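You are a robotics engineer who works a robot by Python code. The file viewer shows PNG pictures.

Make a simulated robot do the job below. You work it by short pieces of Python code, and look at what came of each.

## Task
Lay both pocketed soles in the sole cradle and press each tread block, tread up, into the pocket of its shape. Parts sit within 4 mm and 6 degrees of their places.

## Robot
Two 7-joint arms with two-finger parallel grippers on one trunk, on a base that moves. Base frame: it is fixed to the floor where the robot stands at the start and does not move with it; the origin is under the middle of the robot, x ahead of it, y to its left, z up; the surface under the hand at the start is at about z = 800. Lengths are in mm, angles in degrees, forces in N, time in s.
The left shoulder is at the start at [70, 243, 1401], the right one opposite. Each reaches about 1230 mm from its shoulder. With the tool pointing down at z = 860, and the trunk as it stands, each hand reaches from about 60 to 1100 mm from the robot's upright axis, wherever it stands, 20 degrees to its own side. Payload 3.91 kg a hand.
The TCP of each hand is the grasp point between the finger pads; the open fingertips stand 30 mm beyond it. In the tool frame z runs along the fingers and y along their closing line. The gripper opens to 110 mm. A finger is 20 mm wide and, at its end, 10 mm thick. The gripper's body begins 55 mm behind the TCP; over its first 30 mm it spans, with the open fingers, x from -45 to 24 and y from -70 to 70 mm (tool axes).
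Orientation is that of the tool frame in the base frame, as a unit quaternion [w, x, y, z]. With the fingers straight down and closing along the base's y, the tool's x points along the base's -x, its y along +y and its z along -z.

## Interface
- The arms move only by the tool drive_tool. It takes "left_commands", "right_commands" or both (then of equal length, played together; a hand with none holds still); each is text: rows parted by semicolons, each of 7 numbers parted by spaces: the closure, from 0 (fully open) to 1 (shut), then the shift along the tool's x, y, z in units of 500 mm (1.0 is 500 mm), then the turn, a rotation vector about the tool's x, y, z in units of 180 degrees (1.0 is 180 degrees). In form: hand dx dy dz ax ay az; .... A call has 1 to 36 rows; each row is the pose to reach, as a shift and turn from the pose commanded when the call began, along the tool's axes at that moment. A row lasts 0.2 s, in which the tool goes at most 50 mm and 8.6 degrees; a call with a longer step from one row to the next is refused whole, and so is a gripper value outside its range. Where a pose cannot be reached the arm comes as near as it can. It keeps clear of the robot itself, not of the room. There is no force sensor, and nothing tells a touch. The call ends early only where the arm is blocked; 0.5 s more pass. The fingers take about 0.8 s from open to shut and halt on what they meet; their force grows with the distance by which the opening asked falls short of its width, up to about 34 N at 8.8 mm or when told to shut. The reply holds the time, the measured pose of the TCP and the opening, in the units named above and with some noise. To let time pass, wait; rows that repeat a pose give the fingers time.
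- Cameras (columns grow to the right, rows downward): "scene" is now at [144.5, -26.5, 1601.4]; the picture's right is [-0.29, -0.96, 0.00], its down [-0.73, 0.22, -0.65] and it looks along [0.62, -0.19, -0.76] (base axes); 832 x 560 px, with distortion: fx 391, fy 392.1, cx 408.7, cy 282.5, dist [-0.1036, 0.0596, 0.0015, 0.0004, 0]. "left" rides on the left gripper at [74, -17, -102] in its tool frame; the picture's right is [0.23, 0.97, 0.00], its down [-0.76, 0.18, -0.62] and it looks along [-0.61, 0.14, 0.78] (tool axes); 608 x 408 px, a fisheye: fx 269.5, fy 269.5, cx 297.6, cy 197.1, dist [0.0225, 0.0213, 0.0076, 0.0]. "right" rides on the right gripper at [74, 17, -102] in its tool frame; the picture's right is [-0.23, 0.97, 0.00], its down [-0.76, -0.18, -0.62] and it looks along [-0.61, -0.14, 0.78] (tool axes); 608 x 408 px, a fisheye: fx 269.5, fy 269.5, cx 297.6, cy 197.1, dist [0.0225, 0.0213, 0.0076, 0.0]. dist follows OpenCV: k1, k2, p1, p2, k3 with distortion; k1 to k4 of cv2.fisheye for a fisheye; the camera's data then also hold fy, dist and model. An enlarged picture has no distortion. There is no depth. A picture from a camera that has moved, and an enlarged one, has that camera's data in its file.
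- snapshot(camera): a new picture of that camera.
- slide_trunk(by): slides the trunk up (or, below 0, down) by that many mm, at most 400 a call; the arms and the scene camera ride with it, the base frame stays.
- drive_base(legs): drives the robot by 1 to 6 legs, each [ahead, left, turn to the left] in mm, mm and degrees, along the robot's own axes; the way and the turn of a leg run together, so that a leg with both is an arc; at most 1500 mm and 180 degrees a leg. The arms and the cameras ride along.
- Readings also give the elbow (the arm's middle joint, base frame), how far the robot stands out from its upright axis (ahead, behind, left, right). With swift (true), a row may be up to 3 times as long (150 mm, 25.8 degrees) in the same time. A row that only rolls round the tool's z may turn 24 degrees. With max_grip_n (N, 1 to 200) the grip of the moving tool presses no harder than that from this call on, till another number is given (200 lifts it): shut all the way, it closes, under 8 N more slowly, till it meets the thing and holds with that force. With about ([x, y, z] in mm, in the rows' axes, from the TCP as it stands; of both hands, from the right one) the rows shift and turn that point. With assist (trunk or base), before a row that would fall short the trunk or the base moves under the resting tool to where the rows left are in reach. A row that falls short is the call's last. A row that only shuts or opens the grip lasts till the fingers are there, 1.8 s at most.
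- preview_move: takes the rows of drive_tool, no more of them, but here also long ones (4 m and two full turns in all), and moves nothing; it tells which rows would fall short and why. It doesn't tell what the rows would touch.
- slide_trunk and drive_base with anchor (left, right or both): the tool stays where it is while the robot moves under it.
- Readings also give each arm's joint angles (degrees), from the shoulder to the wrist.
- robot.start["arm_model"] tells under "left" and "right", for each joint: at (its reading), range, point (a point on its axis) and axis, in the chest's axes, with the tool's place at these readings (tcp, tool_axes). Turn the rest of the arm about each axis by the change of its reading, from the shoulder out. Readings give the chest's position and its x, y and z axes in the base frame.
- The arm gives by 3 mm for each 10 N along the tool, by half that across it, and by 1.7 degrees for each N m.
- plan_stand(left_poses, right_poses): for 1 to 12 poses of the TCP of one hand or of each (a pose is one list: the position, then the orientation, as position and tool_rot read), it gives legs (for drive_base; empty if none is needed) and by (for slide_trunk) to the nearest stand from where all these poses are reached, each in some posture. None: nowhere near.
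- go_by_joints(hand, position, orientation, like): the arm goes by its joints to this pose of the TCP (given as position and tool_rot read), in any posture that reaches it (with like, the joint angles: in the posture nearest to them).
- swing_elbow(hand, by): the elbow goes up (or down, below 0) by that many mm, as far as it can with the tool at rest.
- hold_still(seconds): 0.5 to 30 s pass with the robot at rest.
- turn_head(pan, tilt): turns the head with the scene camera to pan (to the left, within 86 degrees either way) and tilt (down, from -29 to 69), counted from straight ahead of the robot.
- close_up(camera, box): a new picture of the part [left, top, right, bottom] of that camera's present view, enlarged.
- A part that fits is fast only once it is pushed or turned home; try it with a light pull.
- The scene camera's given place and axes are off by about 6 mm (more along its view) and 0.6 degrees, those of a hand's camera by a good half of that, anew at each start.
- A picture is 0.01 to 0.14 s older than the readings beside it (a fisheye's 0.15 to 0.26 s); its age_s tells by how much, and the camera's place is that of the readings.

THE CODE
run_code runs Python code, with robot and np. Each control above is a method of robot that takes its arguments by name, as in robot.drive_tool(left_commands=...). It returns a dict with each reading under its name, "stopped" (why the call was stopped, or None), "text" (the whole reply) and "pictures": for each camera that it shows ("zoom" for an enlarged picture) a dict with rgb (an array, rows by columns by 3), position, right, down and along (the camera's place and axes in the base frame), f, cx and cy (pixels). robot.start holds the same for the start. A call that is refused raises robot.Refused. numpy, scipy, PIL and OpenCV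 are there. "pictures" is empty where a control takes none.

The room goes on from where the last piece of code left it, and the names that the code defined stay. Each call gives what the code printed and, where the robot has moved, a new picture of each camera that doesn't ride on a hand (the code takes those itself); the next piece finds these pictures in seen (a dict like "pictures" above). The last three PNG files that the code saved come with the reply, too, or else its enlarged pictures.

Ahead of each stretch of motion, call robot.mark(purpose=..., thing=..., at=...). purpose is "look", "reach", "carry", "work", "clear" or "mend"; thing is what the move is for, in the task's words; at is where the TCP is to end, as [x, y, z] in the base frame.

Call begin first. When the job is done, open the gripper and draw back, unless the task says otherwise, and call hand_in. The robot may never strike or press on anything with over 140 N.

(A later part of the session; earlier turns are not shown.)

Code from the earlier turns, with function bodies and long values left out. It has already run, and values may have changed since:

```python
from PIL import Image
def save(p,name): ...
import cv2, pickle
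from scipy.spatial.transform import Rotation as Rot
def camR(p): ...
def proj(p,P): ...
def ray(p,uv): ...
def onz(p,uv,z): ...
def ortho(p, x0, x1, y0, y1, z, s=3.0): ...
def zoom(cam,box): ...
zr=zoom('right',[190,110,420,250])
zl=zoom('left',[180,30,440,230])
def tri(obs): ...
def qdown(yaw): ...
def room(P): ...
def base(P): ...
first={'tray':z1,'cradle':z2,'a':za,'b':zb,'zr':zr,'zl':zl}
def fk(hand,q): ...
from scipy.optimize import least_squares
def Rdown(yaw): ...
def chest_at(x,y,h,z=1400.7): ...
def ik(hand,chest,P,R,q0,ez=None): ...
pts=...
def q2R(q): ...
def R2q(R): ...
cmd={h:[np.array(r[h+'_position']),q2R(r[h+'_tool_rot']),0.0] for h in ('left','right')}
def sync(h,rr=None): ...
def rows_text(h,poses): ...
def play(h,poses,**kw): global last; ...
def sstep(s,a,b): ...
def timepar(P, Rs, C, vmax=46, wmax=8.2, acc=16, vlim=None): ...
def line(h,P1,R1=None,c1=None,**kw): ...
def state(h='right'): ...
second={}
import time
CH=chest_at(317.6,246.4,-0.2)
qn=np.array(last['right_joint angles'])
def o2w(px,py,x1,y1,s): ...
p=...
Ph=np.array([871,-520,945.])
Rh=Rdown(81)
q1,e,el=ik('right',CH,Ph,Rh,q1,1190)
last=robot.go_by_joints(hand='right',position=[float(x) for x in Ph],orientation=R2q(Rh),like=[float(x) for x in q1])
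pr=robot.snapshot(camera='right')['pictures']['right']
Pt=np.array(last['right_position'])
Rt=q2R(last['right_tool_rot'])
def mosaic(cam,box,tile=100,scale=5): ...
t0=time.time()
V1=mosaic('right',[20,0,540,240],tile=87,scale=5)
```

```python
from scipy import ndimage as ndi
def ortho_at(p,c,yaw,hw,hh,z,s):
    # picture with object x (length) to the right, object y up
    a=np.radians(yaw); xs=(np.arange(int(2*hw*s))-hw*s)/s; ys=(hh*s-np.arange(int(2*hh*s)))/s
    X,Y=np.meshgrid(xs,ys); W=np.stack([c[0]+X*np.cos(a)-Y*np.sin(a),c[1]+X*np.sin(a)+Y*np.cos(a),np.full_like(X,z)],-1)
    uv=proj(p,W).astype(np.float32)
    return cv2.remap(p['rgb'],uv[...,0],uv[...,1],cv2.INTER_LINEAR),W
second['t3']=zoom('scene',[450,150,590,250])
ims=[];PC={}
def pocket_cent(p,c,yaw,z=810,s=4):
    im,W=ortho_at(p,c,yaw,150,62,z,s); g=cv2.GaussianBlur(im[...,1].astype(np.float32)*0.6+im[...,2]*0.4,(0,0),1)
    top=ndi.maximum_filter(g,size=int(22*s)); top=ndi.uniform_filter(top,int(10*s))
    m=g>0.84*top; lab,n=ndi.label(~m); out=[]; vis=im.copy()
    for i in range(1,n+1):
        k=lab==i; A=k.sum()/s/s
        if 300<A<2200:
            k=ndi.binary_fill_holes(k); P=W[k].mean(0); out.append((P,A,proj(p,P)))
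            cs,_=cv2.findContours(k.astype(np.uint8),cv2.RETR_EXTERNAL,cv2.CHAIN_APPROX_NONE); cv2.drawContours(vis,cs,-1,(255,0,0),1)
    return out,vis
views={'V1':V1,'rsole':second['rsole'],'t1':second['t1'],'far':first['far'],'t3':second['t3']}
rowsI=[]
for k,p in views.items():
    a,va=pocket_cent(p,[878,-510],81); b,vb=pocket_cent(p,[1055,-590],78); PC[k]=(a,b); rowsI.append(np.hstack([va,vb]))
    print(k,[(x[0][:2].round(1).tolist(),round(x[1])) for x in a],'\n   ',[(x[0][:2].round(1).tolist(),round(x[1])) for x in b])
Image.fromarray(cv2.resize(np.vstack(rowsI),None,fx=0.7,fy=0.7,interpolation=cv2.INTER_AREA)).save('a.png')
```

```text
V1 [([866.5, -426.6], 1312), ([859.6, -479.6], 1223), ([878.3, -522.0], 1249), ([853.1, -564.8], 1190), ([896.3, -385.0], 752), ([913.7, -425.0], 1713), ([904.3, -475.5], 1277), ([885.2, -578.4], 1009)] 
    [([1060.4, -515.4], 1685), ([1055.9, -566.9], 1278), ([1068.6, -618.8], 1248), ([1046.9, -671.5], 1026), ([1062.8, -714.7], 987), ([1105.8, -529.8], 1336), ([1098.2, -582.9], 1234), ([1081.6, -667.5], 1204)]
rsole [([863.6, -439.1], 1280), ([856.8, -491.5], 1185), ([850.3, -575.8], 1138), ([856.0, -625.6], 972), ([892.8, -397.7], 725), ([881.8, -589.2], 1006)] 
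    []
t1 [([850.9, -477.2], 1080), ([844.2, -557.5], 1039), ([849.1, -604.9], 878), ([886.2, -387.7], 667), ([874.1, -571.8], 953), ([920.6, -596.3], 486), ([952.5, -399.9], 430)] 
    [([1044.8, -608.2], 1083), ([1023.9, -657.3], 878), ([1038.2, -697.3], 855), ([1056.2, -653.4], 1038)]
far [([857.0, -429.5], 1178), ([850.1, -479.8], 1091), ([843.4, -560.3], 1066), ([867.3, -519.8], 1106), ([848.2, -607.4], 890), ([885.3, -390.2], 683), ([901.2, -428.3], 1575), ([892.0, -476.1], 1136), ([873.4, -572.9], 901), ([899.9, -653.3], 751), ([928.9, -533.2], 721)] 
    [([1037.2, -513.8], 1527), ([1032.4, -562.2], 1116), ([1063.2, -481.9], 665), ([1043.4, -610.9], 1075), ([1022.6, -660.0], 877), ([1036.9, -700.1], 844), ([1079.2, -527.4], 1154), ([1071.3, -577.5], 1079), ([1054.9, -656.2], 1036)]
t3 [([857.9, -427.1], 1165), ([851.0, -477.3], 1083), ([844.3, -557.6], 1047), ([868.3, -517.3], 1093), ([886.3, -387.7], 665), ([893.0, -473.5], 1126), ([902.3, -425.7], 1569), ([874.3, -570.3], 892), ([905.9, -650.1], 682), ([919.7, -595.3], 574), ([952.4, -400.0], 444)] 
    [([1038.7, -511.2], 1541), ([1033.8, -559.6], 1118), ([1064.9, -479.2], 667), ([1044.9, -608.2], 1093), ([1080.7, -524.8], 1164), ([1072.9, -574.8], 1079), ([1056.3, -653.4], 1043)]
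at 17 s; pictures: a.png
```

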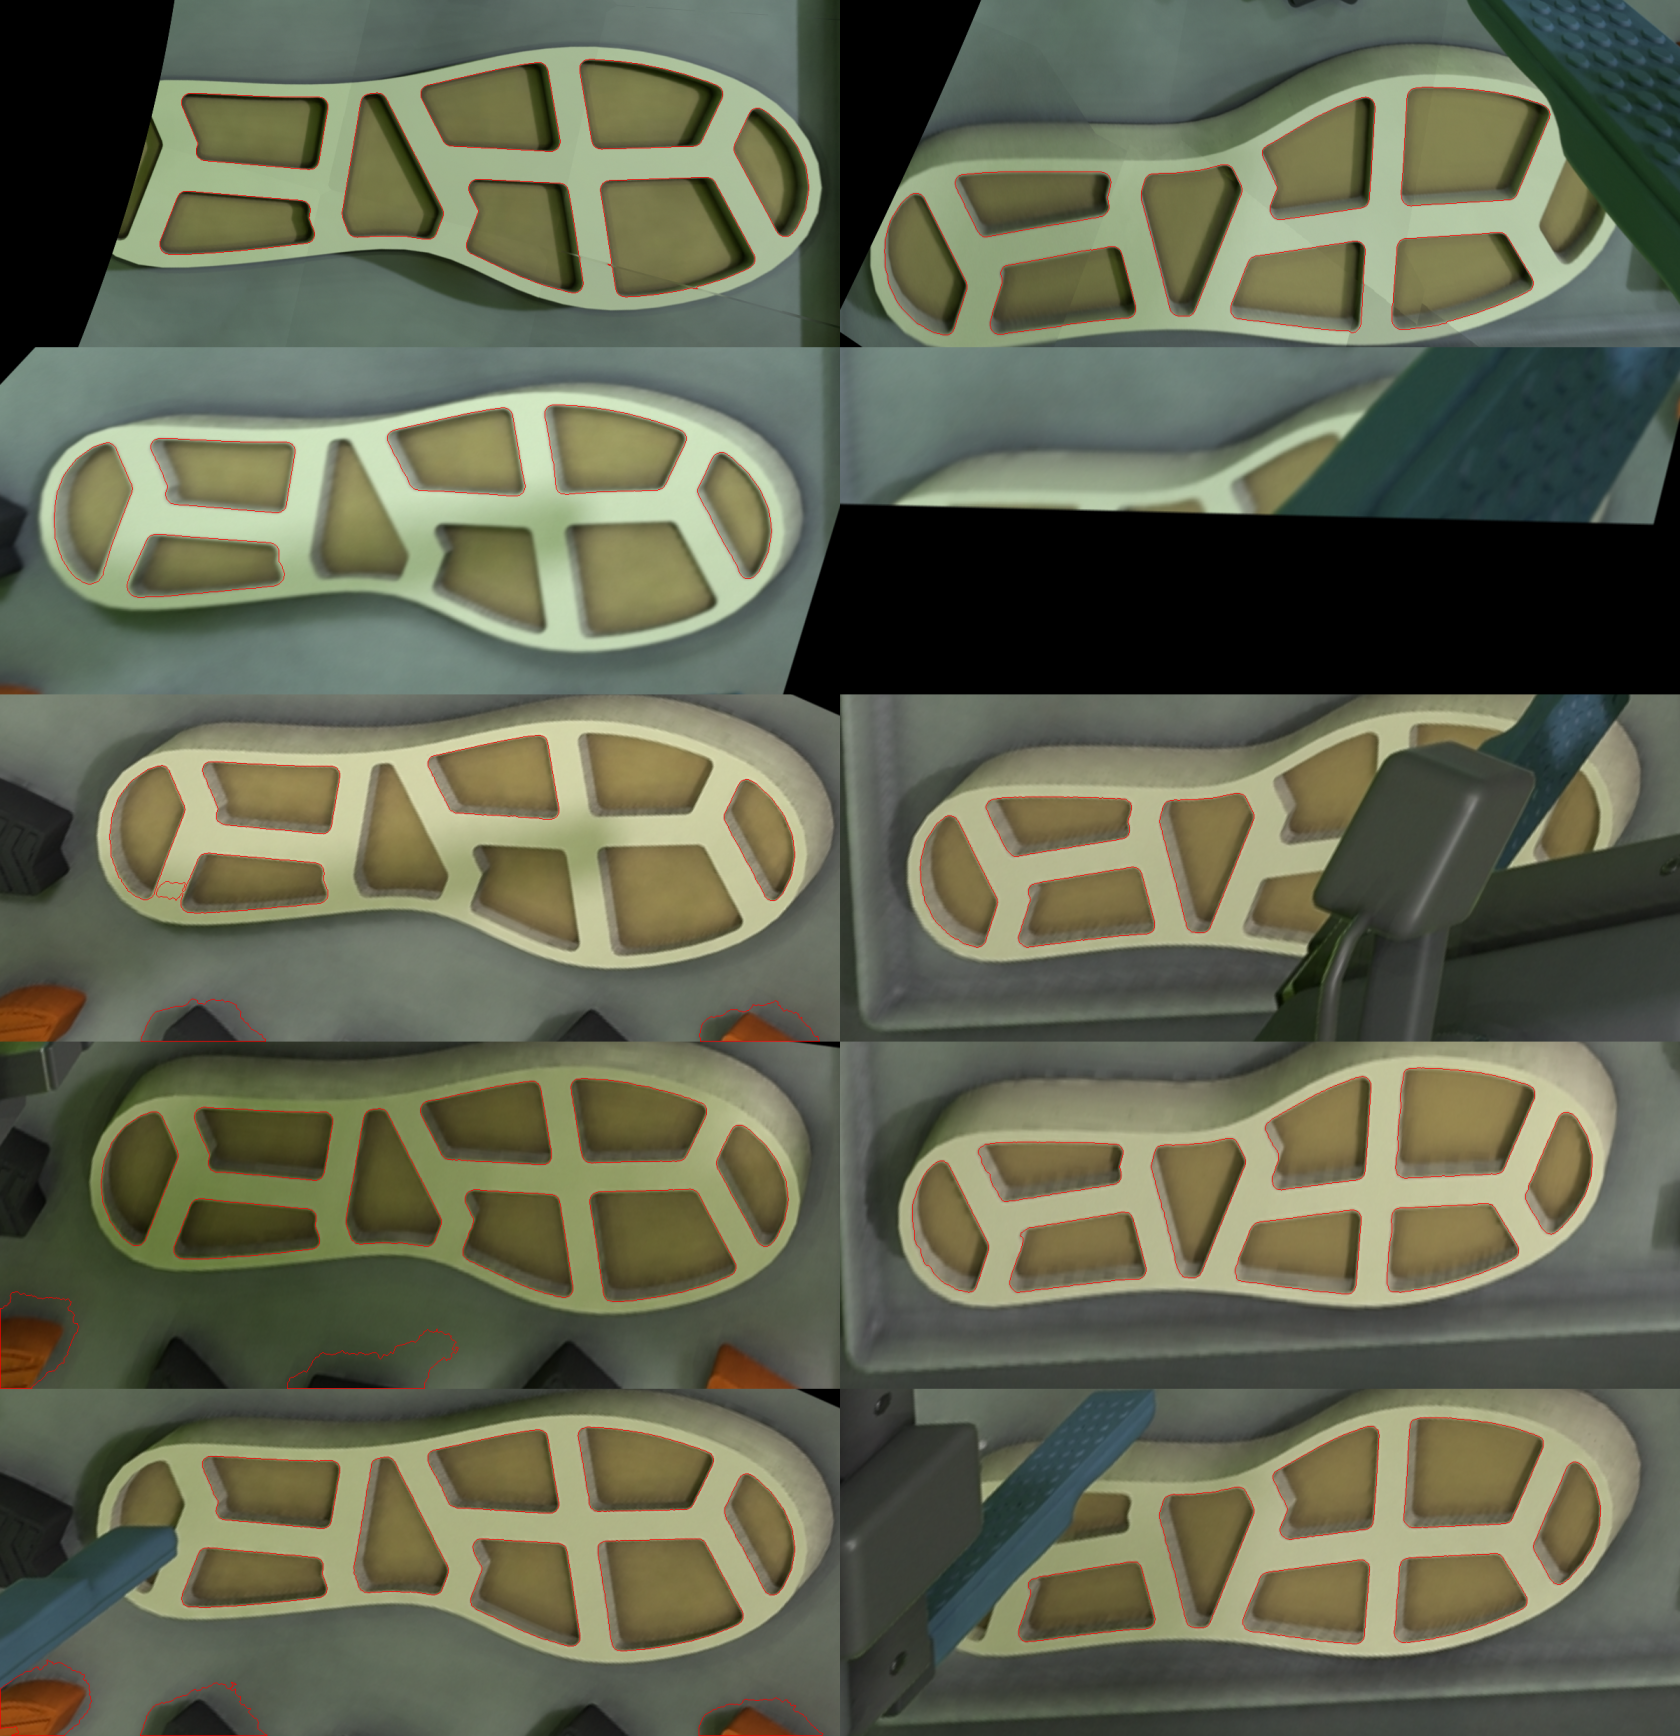

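```python
def orth(M):
    U,_,Vt=np.linalg.svd(M); return U@Vt
NOM={'right':(np.array([73.7,17.4,-102.4]),orth(np.array([[-0.2279,0.9737,0],[-0.762,-0.178,-0.6225],[-0.606,-0.142,0.7827]]))),
     'left':(np.array([73.7,-17.4,-102.4]),orth(np.array([[0.2279,0.9737,0],[-0.762,0.178,-0.6225],[-0.606,0.142,0.7827]])))}
def toolpose(V,cam='right'):
    t,Rc=NOM[cam]; R=orth(camR(V)).T@Rc; P=V['position']-R@t
    if 'tcp' in V:
        R=orth(R+V['tR']); P=0.5*(V['position']-R@t+V['tcp'])
    return P,R
def calib(V,cam,off,dv=np.zeros(6)):
    W=dict(V)
    if cam=='scene':
        R=orth(camR(V)); C=V['position']+R.T@off[:3]+dv[:3]; Rc=Rot.from_rotvec(np.radians(off[3:6])).as_matrix()@R@Rot.from_rotvec(np.radians(dv[3:])).as_matrix().T
    else:
        P,R=toolpose(V,cam); P=P+dv[:3]; R=Rot.from_rotvec(np.radians(dv[3:])).as_matrix()@R
        C=P+R@(NOM[cam][0]+off[:3]); Rc=Rot.from_rotvec(np.radians(off[3:6])).as_matrix()@NOM[cam][1]@R.T; W['P']=P; W['R']=R
    W['position']=C; W['right'],W['down'],W['along']=Rc; return W
def samp(p,P,chan=None):
    uv=proj(p,P); im=p['rgb']; h,w=im.shape[:2]
    o=np.stack([ndi.map_coordinates(im[...,c],[uv[...,1],uv[...,0]],order=1,output=np.float32,cval=np.nan) for c in range(3)],-1)
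    return o
def fitline(p,A,B,z,w=4):
    A=np.array(A[:2]);B=np.array(B[:2]); d=(B-A)/np.linalg.norm(B-A); n=np.array([-d[1],d[0]])
    s=np.linspace(0.03,0.97,120); t=np.arange(-w,w,0.1)
    P=A+(B-A)*s[:,None,None]+n*t[None,:,None]; c=samp(p,np.dstack([P,np.full(P.shape[:2],z)]))
    g=np.abs(ndi.gaussian_filter1d(c[...,0],4,axis=1,order=1)); ok=np.isfinite(g).all(1)
    tt=t[np.argmax(np.nan_to_num(g),1)]; k=ok.copy()
    for it in range(6):
        co=np.polyfit(s[k],tt[k],1); e=np.abs(np.polyval(co,s)-tt); k=ok&(e<max(0.25,2*np.median(e[ok])))
    return A+n*co[1],B+n*(co[0]+co[1])
def inter(l1,l2):
    a=np.linalg.solve(np.c_[l1[1]-l1[0],l2[0]-l2[1]],l2[0]-l1[0]); return l1[0]+a[0]*(l1[1]-l1[0])
OBS=[]  # (viewname, pointname, uv, sigma_mm)
VW={'V1':(V1,'right','V1'),'rsole':(second['rsole'],'right','R2'),'t1':(second['t1'],'scene','S2'),'far':(first['far'],'scene','S0'),'t3':(second['t3'],'scene','S3'),
    'cr':(second['cr'],'scene','S2'),'cr6':(first['cr6'],'scene','S0'),'rcr':(second['rcr'],'right','R2'),'lcr':(second['lcr'],'left','L2'),'zl':(zl,'left','L0'),'fL':(second['fL'],'right','R2'),'fR':(second['fR'],'right','R2'),'zr':(zr,'right','R0'),'t2':(second['t2'],'scene','S2')}
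ref={'aT':(891,-390),'aAm':(906,-428),'aAl':(861,-430),'aBm':(897,-477),'aBl':(854,-482),'aM':(872,-520),'aCm':(878,-577),'aCl':(847,-564),'aH':(851,-612),
 'bT':(1064,-480),'bAm':(1045,-513),'bAl':(1088,-527),'bBm':(1040,-562),'bBl':(1080,-578),'bM':(1052,-612),'bCm':(1030,-662),'bCl':(1064,-658),'bH':(1045,-704)}
for k,(a,b) in PC.items():
    for P,A,uv in a+b:
        nm=min(ref,key=lambda n:np.hypot(*(P[:2]-ref[n]))); d=np.hypot(*(P[:2]-ref[nm]))
        if d<22 and A>600 and not(k=='t1' and nm=='aCm'): OBS.append((k,nm,uv,0.2))
# cradle corners FL,FR,NR,NL
for k,cs in (('cr',[o2w(176,77,1050,270,2),o2w(669,175,1050,270,2),o2w(555,746,1050,270,2),o2w(63,648,1050,270,2)]),('cr6',[o2w(178,73,1050,270,2),o2w(669,171,1050,270,2),o2w(557,739,1050,270,2),o2w(63,642,1050,270,2)])):
    p=VW[k][0]; Ls=[fitline(p,cs[i],cs[(i+1)%4],805,2.5) for i in range(4)]
    for i,nm in enumerate(['cFL','cFR','cNR','cNL']):
        c=inter(Ls[i-1],Ls[i]); OBS.append((k,nm,proj(p,[*c,805]),0.3)); print(k,nm,c)
OBS+=[('zl','cFR',[68,298],.6),('zl','cFL',[387,425],.6),('rcr','cFR',[105,573],.8),('rcr','cFL',[358,563],.8),('fL','cFR',[462,150],.4),
      ('lcr','cFR',[369,477],1.),('lcr','cFL',[560,425],1.),('lcr','cNR',[56,356],1.),('lcr','cNL',[152,193],1.)]
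FING=[('fR',[369,170],1,-1),('fR',[468,347],-1,-1),('fL',[163,174],1,1),('fL',[167,392],-1,1)]
def grp(n): return n[0]
def BA(usef=True,verbose=True):
    names=sorted({o[1] for o in OBS}); stops=sorted({VW[o[0]][2] for o in OBS}); groups=sorted({grp(n) for n in names})
    rays={}
    X0=[]
    for n in names:
        o=[o for o in OBS if o[1]==n][0]; X0.append(onz(VW[o[0]][0],o[2],810)[0][:2])
    byv={}
    for o in OBS: byv.setdefault(o[0],[]).append(o)
    loc={k:ray(VW[k][0],[o[2] for o in L])@camR(VW[k][0]).T for k,L in byv.items()}
    locf=[(ray(VW[k][0],uv)@camR(VW[k][0]).T)[0] for k,uv,_,_ in FING]
    small={k:{a:b for a,b in VW[k][0].items() if a!='rgb'} for k in byv}
    def un(x):
        off={'right':x[:6],'left':x[6:12],'scene':x[12:18]}; i=18; fg=x[i:i+3]; i+=3
        dv={s:x[i+6*j:i+6*j+6] for j,s in enumerate(stops)}; i+=6*len(stops)
        Z=dict(zip(groups,x[i:i+len(groups)])); i+=len(groups)
        return off,fg,dv,Z,{n:np.r_[x[i+2*j:i+2*j+2],Z[grp(n)]] for j,n in enumerate(names)}
    def f(x,det=False):
        off,fg,dv,Z,X=un(x); res=[]; D={}
        for k,L in byv.items():
            W=calib(small[k],VW[k][1],off[VW[k][1]],dv[VW[k][2]]); Q=(np.array([X[o[1]] for o in L])-W['position'])@camR(W).T
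            e=np.cross(Q,loc[k]); D[k]=np.linalg.norm(e,axis=1); res.append((e/np.array([o[3] for o in L])[:,None]).ravel())
        if usef:
            Rc=Rot.from_rotvec(np.radians(off['right'][3:])).as_matrix()@NOM['right'][1]; C=NOM['right'][0]+off['right'][:3]; E=[]
            for (k,uv,sx,sy),l in zip(FING,locf):
                op=VW[k][0].get('open',109.8); e=np.cross(Rc@(np.array([sx*(10+fg[0]),sy*(op/2+fg[1]),30+fg[2]])-C),l); res.append(e/0.2); E.append(np.linalg.norm(e))
            D['fing']=np.array(E)
        res+=[fg/[0.7,1.0,0.7],off['right']/([2.5]*3+[.3]*3),off['left']/([2.5]*3+[.3]*3),off['scene']/([5,5,8]+[.5]*3)]+[dv[s]/([.35]*3+[.07]*3) for s in stops]
        return D if det else np.concatenate(res)
    x0=np.r_[np.zeros(21+6*len(stops)),[810.]*len(groups),np.ravel(X0)]
    s=least_squares(f,x0,loss='soft_l1',f_scale=2); off,fg,dv,Z,X=un(s.x); sd=np.sqrt(np.diag(np.linalg.inv(s.jac.T@s.jac)))
    if verbose:
        print('cost',s.cost,'\n',off,'\nsd',sd[:6],'fg',fg,'Z',Z,'sdZ',sd[21+6*len(stops):][:len(groups)]); print({k:v.round(1) for k,v in f(s.x,True).items()}); print(dv)
    return off,fg,dv,Z,X
o=BA(False); o=BA(True)
```

```text
cr cFL [1012.08  182.29]
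cr cFR [962.61 -64.95]
cr cNR [676.51  -8.53]
cr cNL [725.99 239.26]
cr6 cFL [1013.52  181.58]
cr6 cFR [964.47 -64.95]
cr6 cNR [679.6   -8.03]
cr6 cNL [728.87 239.06]
cost 12.464541514664258 
 {'right': array([-3.36, -0.24,  4.64,  0.28, -0.09, -0.21]), 'left': array([ 2.05, -0.2 , -1.67, -0.08, -0.21, -0.  ]), 'scene': array([-0.32, -2.56, -4.7 , -0.43,  0.11,  0.17])} 
sd [0.86 0.76 2.02 0.12 0.09 0.1 ] fg [-0. -0. -0.] Z {'a': np.float64(818.1309559329227), 'b': np.float64(818.3477296951415), 'c': np.float64(821.527530042498)} sdZ [1.86 1.94 1.74]
{'V1': array([0.1, 0. , 0.1, 0. , 0. , 0. , 0. , 0. , 0.1, 0.1, 0. , 0.1, 0. , 0.1, 0.1, 0. ]), 'rsole': array([0.1, 0.1, 0.1, 0.1, 0. , 0.1]), 't1': array([0.1, 0.1, 0. , 0. , 0. , 0.1, 0.1, 0. ]), 'far': array([0.1, 0.1, 0.1, 0. , 0.1, 0. , 0.1, 0. , 0. , 0.1, 0. , 0. , 0. , 0.1, 0. , 0.1, 0.1, 0.1]), 't3': array([0. , 0. , 0. , 0. , 0. , 0. , 0.1, 0. , 0.1, 0. , 0. , 0. , 0.1, 0.1, 0. ]), 'cr': array([0.2, 0.1, 0.1, 0. ]), 'cr6': array([0.1, 0.1, 0.1, 0.1]), 'zl': array([0.3, 0. ]), 'rcr': array([1.1, 0.4]), 'fL': array([0.2]), 'lcr': array([0.5, 1.7, 0.2, 1.3])}
{'L0': array([-0.09, -0.06, -0.03, -0.01,  0.02, -0.01]), 'L2': array([ 0.05,  0.02,  0.08, -0.01, -0.  ,  0.02]), 'R2': array([ 0.04,  0.01,  0.14, -0.01, -0.01, -0.01]), 'S0': array([ 0.03,  0.05,  0.  , -0.  , -0.  , -0.01]), 'S2': array([-0.  , -0.03, -0.01, -0.  , -0.  ,  0.01]), 'S3': array([-0.04, -0.01,  0.03,  0.  , -0.  ,  0.01]), 'V1': array([ 0.01,  0.02, -0.22,  0.01,  0.02, -0.  ])}
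cost 18.927160773522004 
 {'right': array([-4.21,  0.79,  3.46,  0.22, -0.01, -0.22]), 'left': array([ 1.85,  0.31, -2.47, -0.06, -0.2 , -0.03]), 'scene': array([-1.69, -2.36, -5.64, -0.46,  0.07,  0.12])} 
sd [0.68 0.33 1.13 0.11 0.08 0.07] fg [0.01 0.73 0.07] Z {'a': np.float64(819.3113940692805), 'b': np.float64(819.6611889487185), 'c': np.float64(822.4227234167885)} sdZ [1.   1.08 1.03]
{'V1': array([0.1, 0.1, 0.1, 0. , 0. , 0. , 0.1, 0.1, 0.1, 0.1, 0. , 0.1, 0. , 0.1, 0.1, 0. ]), 'rsole': array([0.1, 0.1, 0.1, 0.1, 0. , 0.1]), 't1': array([0.1, 0.1, 0. , 0. , 0. , 0.1, 0.1, 0. ]), 'far': array([0.1, 0.1, 0.1, 0. , 0.1, 0. , 0.1, 0. , 0.1, 0.1, 0. , 0. , 0. , 0.1, 0.1, 0.1, 0.1, 0.1]), 't3': array([0. , 0. , 0.1, 0.1, 0. , 0. , 0.1, 0.1, 0.1, 0. , 0. , 0. , 0.1, 0.1, 0. ]), 'cr': array([0.2, 0.1, 0.1, 0. ]), 'cr6': array([0.1, 0.1, 0.1, 0.1]), 'zl': array([0.3, 0. ]), 'rcr': array([1.1, 0.6]), 'fL': array([0.2]), 'lcr': array([0.4, 1.8, 0.3, 1.3]), 'fing': array([0.1, 0.4, 0.2, 0.4])}
{'L0': array([-0.08, -0.04, -0.02, -0.  ,  0.01, -0.01]), 'L2': array([ 0.04,  0.03,  0.08, -0.01,  0.  ,  0.02]), 'R2': array([-0.25, -0.06,  0.09,  0.  ,  0.03, -0.04]), 'S0': array([ 0.06,  0.09, -0.01, -0.  , -0.01, -0.01]), 'S2': array([-0.02, -0.05, -0.  , -0.  ,  0.  ,  0.01]), 'S3': array([-0.06, -0.02,  0.03,  0.  , -0.  ,  0.01]), 'V1': array([ 0.32,  0.05, -0.17,  0.05,  0.01, -0.02])}
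at 17 s; pictures: none, as the robot has not moved
```

```python
OFF,FG,DV,ZZ,XX=o
def C(k): return calib(VW[k][0],VW[k][1],OFF[VW[k][1]],DV.get(VW[k][2],np.zeros(6)))
PK=['T','Am','Al','Bm','Bl','M','Cm','Cl','H']
def rot2(a): a=np.radians(a); return np.array([[np.cos(a),-np.sin(a)],[np.sin(a),np.cos(a)]])
def procr(A,B):
    a=A-A.mean(0); b=B-B.mean(0); ang=np.degrees(np.arctan2((a[:,0]*b[:,1]-a[:,1]*b[:,0]).sum(),(a*b).sum())); t=B.mean(0)-rot2(ang)@A.mean(0)
    return np.array([*t,ang]),np.abs(A@rot2(ang).T+t-B).max()
d=XX['aT']-XX['aH']; ya=np.degrees(np.arctan2(d[1],d[0])); poseA=np.array([*XX['aM'][:2],ya])
CEN=np.array([(XX['a'+k][:2]-poseA[:2])@rot2(ya) for k in PK]); print(poseA,CEN)
poseB,e=procr(CEN*[1,-1],np.array([XX['b'+k][:2] for k in PK])); print(poseB,e)
s=6
def topness(im,s):
    g=cv2.GaussianBlur(im[...,1].astype(np.float32)*0.6+im[...,2]*0.4,(0,0),0.8); top=ndi.uniform_filter(ndi.maximum_filter(g,size=int(22*s)),int(10*s)); return g/np.maximum(top,1)
ia,_=ortho_at(C('V1'),poseA,poseA[2],140,62,ZZ['a'],s); ib,_=ortho_at(C('V1'),poseB,poseB[2],140,62,ZZ['b'],s); ic,_=ortho_at(C('t1'),poseA,poseA[2],140,62,ZZ['a'],s)
Image.fromarray(np.vstack([ia,np.roll(ib[::-1],1,0),ic])).save('a.png')
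```

```text
[ 876.59 -520.22   80.58] [[131.49   4.05]
 [ 96.39 -18.31]
 [ 87.8   25.54]
 [ 47.45 -17.18]
 [ 36.95  23.94]
 [  0.     0.  ]
 [-51.71 -14.99]
 [-43.9   17.01]
 [-90.11   4.05]]
[1055.26 -612.38   83.32] 0.2514029128144557
at 17 s; pictures: none, as the robot has not moved
```

View /workdir/runs/start0/a.png

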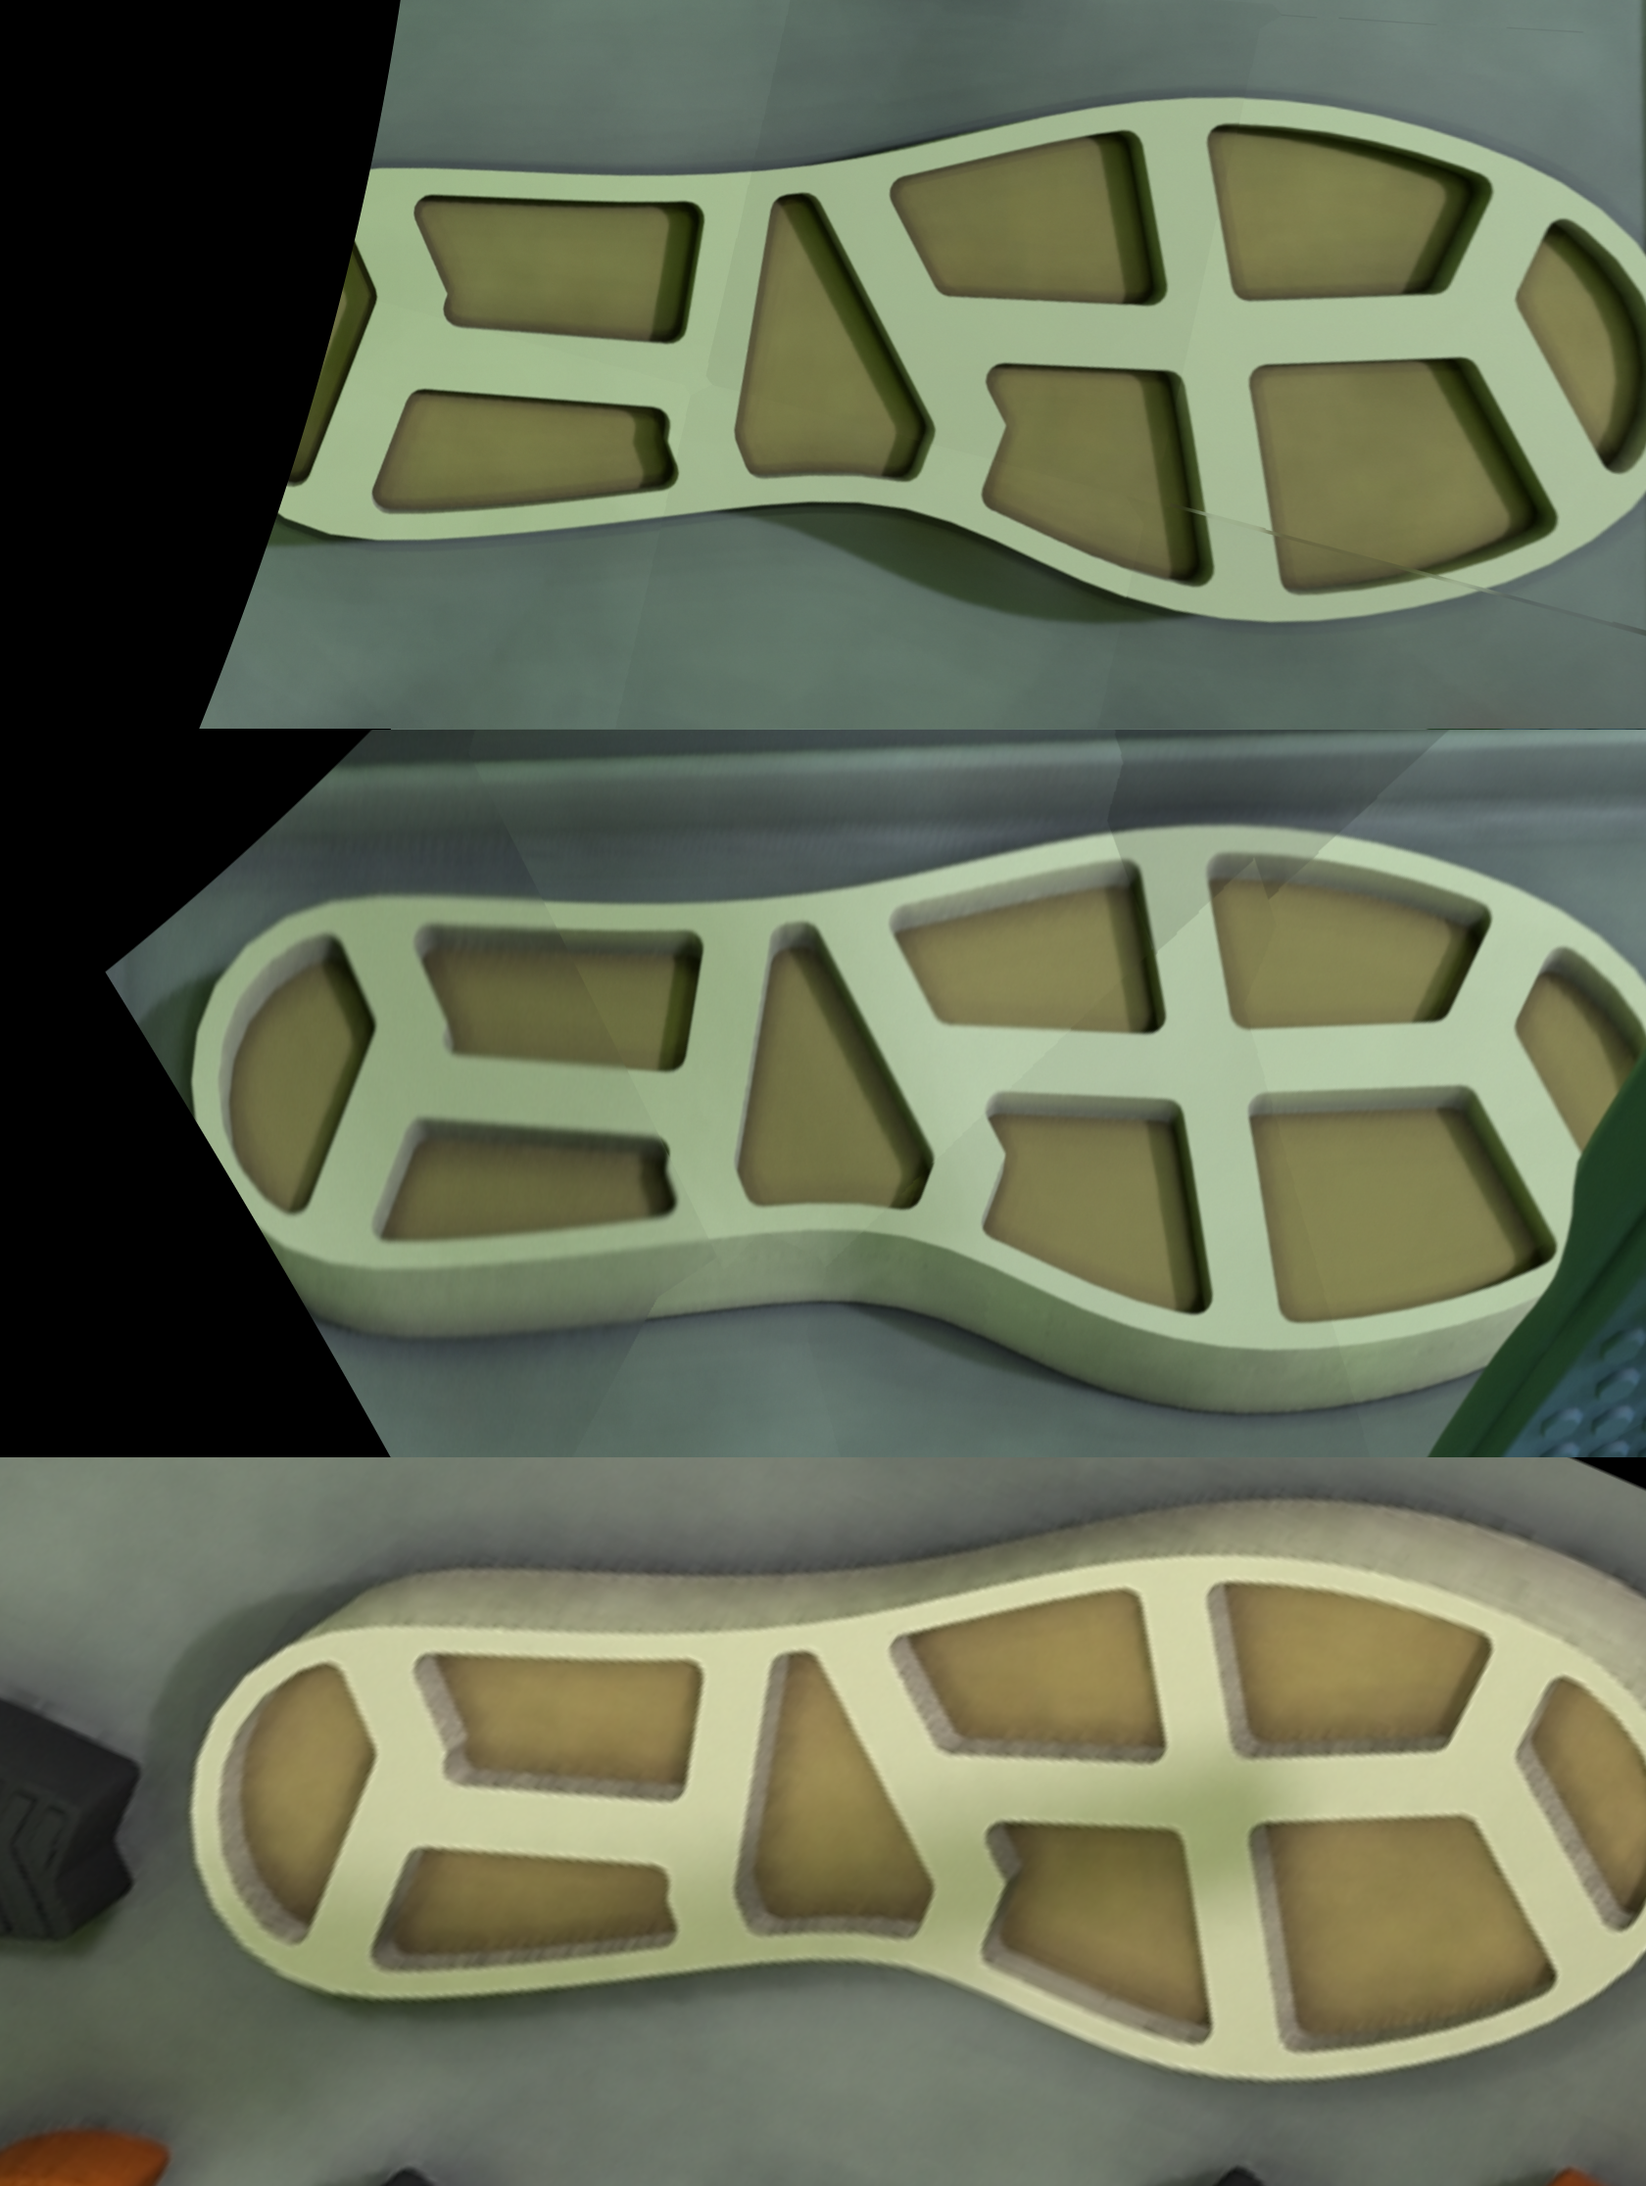

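```python
def resamp(c,step=1.0,sm=0):
    c=np.asarray(c,float)
    if sm: c=ndi.gaussian_filter1d(c,sm,axis=0,mode='wrap')
    cc=np.vstack([c,c[:1]]); S=np.r_[0,np.cumsum(np.linalg.norm(np.diff(cc,axis=0),axis=1))]; t=np.linspace(0,S[-1],int(S[-1]/step),endpoint=False)
    o=np.c_[np.interp(t,S,cc[:,0]),np.interp(t,S,cc[:,1])]
    if area(o)<0: o=o[::-1]
    return o
def area(c): return 0.5*np.sum(c[:,0]*np.roll(c[:,1],-1)-c[:,1]*np.roll(c[:,0],-1))
def normals(c):
    t=np.roll(c,-1,0)-np.roll(c,1,0); t/=np.linalg.norm(t,axis=1)[:,None]; return np.c_[t[:,1],-t[:,0]]*np.sign(area(c))
def xf(c,pose,mir=1): return (c*[1,mir])@rot2(pose[2]).T+pose[:2]
def lum(c): return np.log(c[...,1]*0.6+c[...,2]*0.4+25)
def edges(V,P,N,z,w=1.5,pol=1,feat=lambda c:c[...,1]*0.6+c[...,2]*0.4,sg=0.25,dt=0.05):
    t=np.arange(-w-3*sg,w+3*sg,dt); Q=P[:,None,:]+N[:,None,:]*t[None,:,None]
    c=samp(V,np.dstack([Q,np.broadcast_to(np.reshape(z,(-1,1)),Q.shape[:2])])); F=feat(c)
    g=ndi.gaussian_filter1d(F,sg/dt,axis=1,order=1)/dt; g=np.abs(g) if pol==0 else g*pol
    ok=np.isfinite(g).all(1); g=np.nan_to_num(g); g[:,np.abs(t)>w]=-1e9; i=g.argmax(1)
    return t[i],np.where(ok&(np.abs(t[i])<w-dt*1.5),g[np.arange(len(i)),i],0)
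s=5; T_=[]
for k,ps,mir in (('V1',poseA,1),('V1',poseB,-1),('t1',poseA,1),('far',poseA,1),('far',poseB,-1),('rsole',poseA,1)):
    im,_=ortho_at(C(k),ps,ps[2],155,62,ZZ['a'],s); im=im if mir==1 else np.roll(im[::-1],1,0)
    t=topness(im,s); t[im.sum(2)==0]=np.nan; T_.append(t)
Tm=np.nanmedian(T_,0); m=Tm>0.86; lab,n=ndi.label(m); m=lab==lab[int((62-5)*s),int((155+66)*s)]
def cont(k,s,hw,hh):
    cs,_=cv2.findContours(k.astype(np.uint8),cv2.RETR_EXTERNAL,cv2.CHAIN_APPROX_NONE); c=max(cs,key=len)[:,0].astype(float)
    return np.c_[c[:,0]/s-hw,hh-c[:,1]/s]
full=ndi.binary_opening(ndi.binary_fill_holes(m),iterations=25,structure=np.ones((3,3))) | m
lab,n=ndi.label(ndi.binary_fill_holes(m)&~m)
SOLE={'out':resamp(cont(ndi.binary_fill_holes(m),s,155,62),1.0,6)}
for k,c in zip(PK,CEN): SOLE[k]=resamp(cont(lab==lab[int((62-c[1])*s),int((155+c[0])*s)],s,155,62),0.7,2)
CV1=C('V1'); Ct1=C('t1'); Crs=C('rsole')
for it in range(3):
  for k,c in SOLE.items():
    N=normals(c); ds=[];ws=[]
    for V,ps,mir,wt in ((CV1,poseA,1,3),(CV1,poseB,-1,1),(Ct1,poseA,1,.7),(Crs,poseA,1,.5)):
        d,g=edges(V,xf(c,ps,mir),(N*[1,mir])@rot2(ps[2]).T,ZZ['a'],w=1.5 if it==0 else 0.7,pol=-1 if k=='out' else 1); ds.append(d); ws.append(wt*(g>15)+1e-6)
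    ds=np.array(ds); ws=np.array(ws); d=(ds*ws).sum(0)/ws.sum(0)*(ws.sum(0)>0.1)
    d=ndi.gaussian_filter1d(ndi.median_filter(d,3,mode='wrap'),1,mode='wrap'); SOLE[k]=resamp(c+N*d[:,None],1.0 if k=='out' else 0.7)
print({k:round(area(c)) for k,c in SOLE.items()},SOLE['out'].min(0),SOLE['out'].max(0))
def scanz(V,P,N,zs,feat=lambda c:c[...,0]*.3+c[...,1]*0.4+c[...,2]*0.3,facing=1):
    # wall seen from the camera: mean brightness along the contour shifted down
    dv=V['position'][:2]-P; dv/=np.linalg.norm(dv,axis=1)[:,None]; k=facing*(N*dv).sum(1)>0.7
    pr=np.array([np.nanmean(feat(samp(V,np.c_[P[k],np.full(k.sum(),z)]))) for z in zs]); return pr
zs=np.arange(822,795,-0.5)
P=xf(SOLE['out'],poseB,-1); pr=scanz(CV1,P,normals(P),zs); print('outer',dict(zip(zs,pr.round().tolist())))
P=xf(SOLE['Am'],poseB,-1); pr=scanz(CV1,P,normals(P),zs,facing=-1,feat=lambda c:c[...,0]-c[...,2]); print('pocket',dict(zip(zs.tolist(),pr.round().tolist())))
def draw(im,pts,hw,hh,s,col):
    for x,y in pts: cv2.circle(im,(int(round((x+hw)*s)),int(round((hh-y)*s))),0,col,-1)
im,_=ortho_at(CV1,poseA,poseA[2],155,62,ZZ['a'],s)
for c in SOLE.values(): draw(im,c,155,62,s,(255,0,0))
ci,_=ortho_at(C('cr'),[845,88],-11.3,155,135,ZZ['c'],s)
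Image.fromarray(np.vstack([im,ci])).save('m.png'); robot.snapshot(camera='scene');
```

```text
{'out': 16786, 'T': 657, 'Am': 1626, 'Al': 1154, 'Bm': 1113, 'Bl': 1070, 'M': 1079, 'Cm': 868, 'Cl': 1029, 'H': 855} [-107.59  -43.67] [147.63  45.55]
outer {np.float64(822.0): 166.0, np.float64(821.5): 167.0, np.float64(821.0): 166.0, np.float64(820.5): 166.0, np.float64(820.0): 155.0, np.float64(819.5): 128.0, np.float64(819.0): 117.0, np.float64(818.5): 114.0, np.float64(818.0): 113.0, np.float64(817.5): 113.0, np.float64(817.0): 112.0, np.float64(816.5): 111.0, np.float64(816.0): 111.0, np.float64(815.5): 111.0, np.float64(815.0): 110.0, np.float64(814.5): 109.0, np.float64(814.0): 109.0, np.float64(813.5): 109.0, np.float64(813.0): 108.0, np.float64(812.5): 107.0, np.float64(812.0): 107.0, np.float64(811.5): 106.0, np.float64(811.0): 105.0, np.float64(810.5): 104.0, np.float64(810.0): 103.0, np.float64(809.5): 102.0, np.float64(809.0): 101.0, np.float64(808.5): 101.0, np.float64(808.0): 99.0, np.float64(807.5): 98.0, np.float64(807.0): 95.0, np.float64(806.5): 93.0, np.float64(806.0): 90.0, np.float64(805.5): 86.0, np.float64(805.0): 78.0, np.float64(804.5): 62.0, np.float64(804.0): 54.0, np.float64(803.5): 60.0, np.float64(803.0): 66.0, np.float64(802.5): 69.0, np.float64(802.0): 72.0, np.float64(801.5): 76.0, np.float64(801.0): 78.0, np.float64(800.5): 81.0, np.float64(800.0): 83.0, np.float64(799.5): 85.0, np.float64(799.0): 86.0, np.float64(798.5): 88.0, np.float64(798.0): 89.0, np.float64(797.5): 90.0, np.float64(797.0): 91.0, np.float64(796.5): 92.0, np.float64(796.0): 92.0, np.float64(795.5): 93.0}
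pocket {822.0: 14.0, 821.5: 14.0, 821.0: 14.0, 820.5: 14.0, 820.0: 15.0, 819.5: 19.0, 819.0: 22.0, 818.5: 22.0, 818.0: 20.0, 817.5: 18.0, 817.0: 15.0, 816.5: 14.0, 816.0: 16.0, 815.5: 22.0, 815.0: 26.0, 814.5: 28.0, 814.0: 30.0, 813.5: 32.0, 813.0: 34.0, 812.5: 36.0, 812.0: 37.0, 811.5: 39.0, 811.0: 40.0, 810.5: 41.0, 810.0: 42.0, 809.5: 42.0, 809.0: 43.0, 808.5: 43.0, 808.0: 43.0, 807.5: 43.0, 807.0: 43.0, 806.5: 42.0, 806.0: 42.0, 805.5: 42.0, 805.0: 42.0, 804.5: 42.0, 804.0: 41.0, 803.5: 41.0, 803.0: 41.0, 802.5: 41.0, 802.0: 41.0, 801.5: 40.0, 801.0: 40.0, 800.5: 40.0, 800.0: 40.0, 799.5: 39.0, 799.0: 39.0, 798.5: 39.0, 798.0: 38.0, 797.5: 38.0, 797.0: 38.0, 796.5: 38.0, 796.0: 37.0, 795.5: 37.0}
at 17 s; pictures: m.png
```

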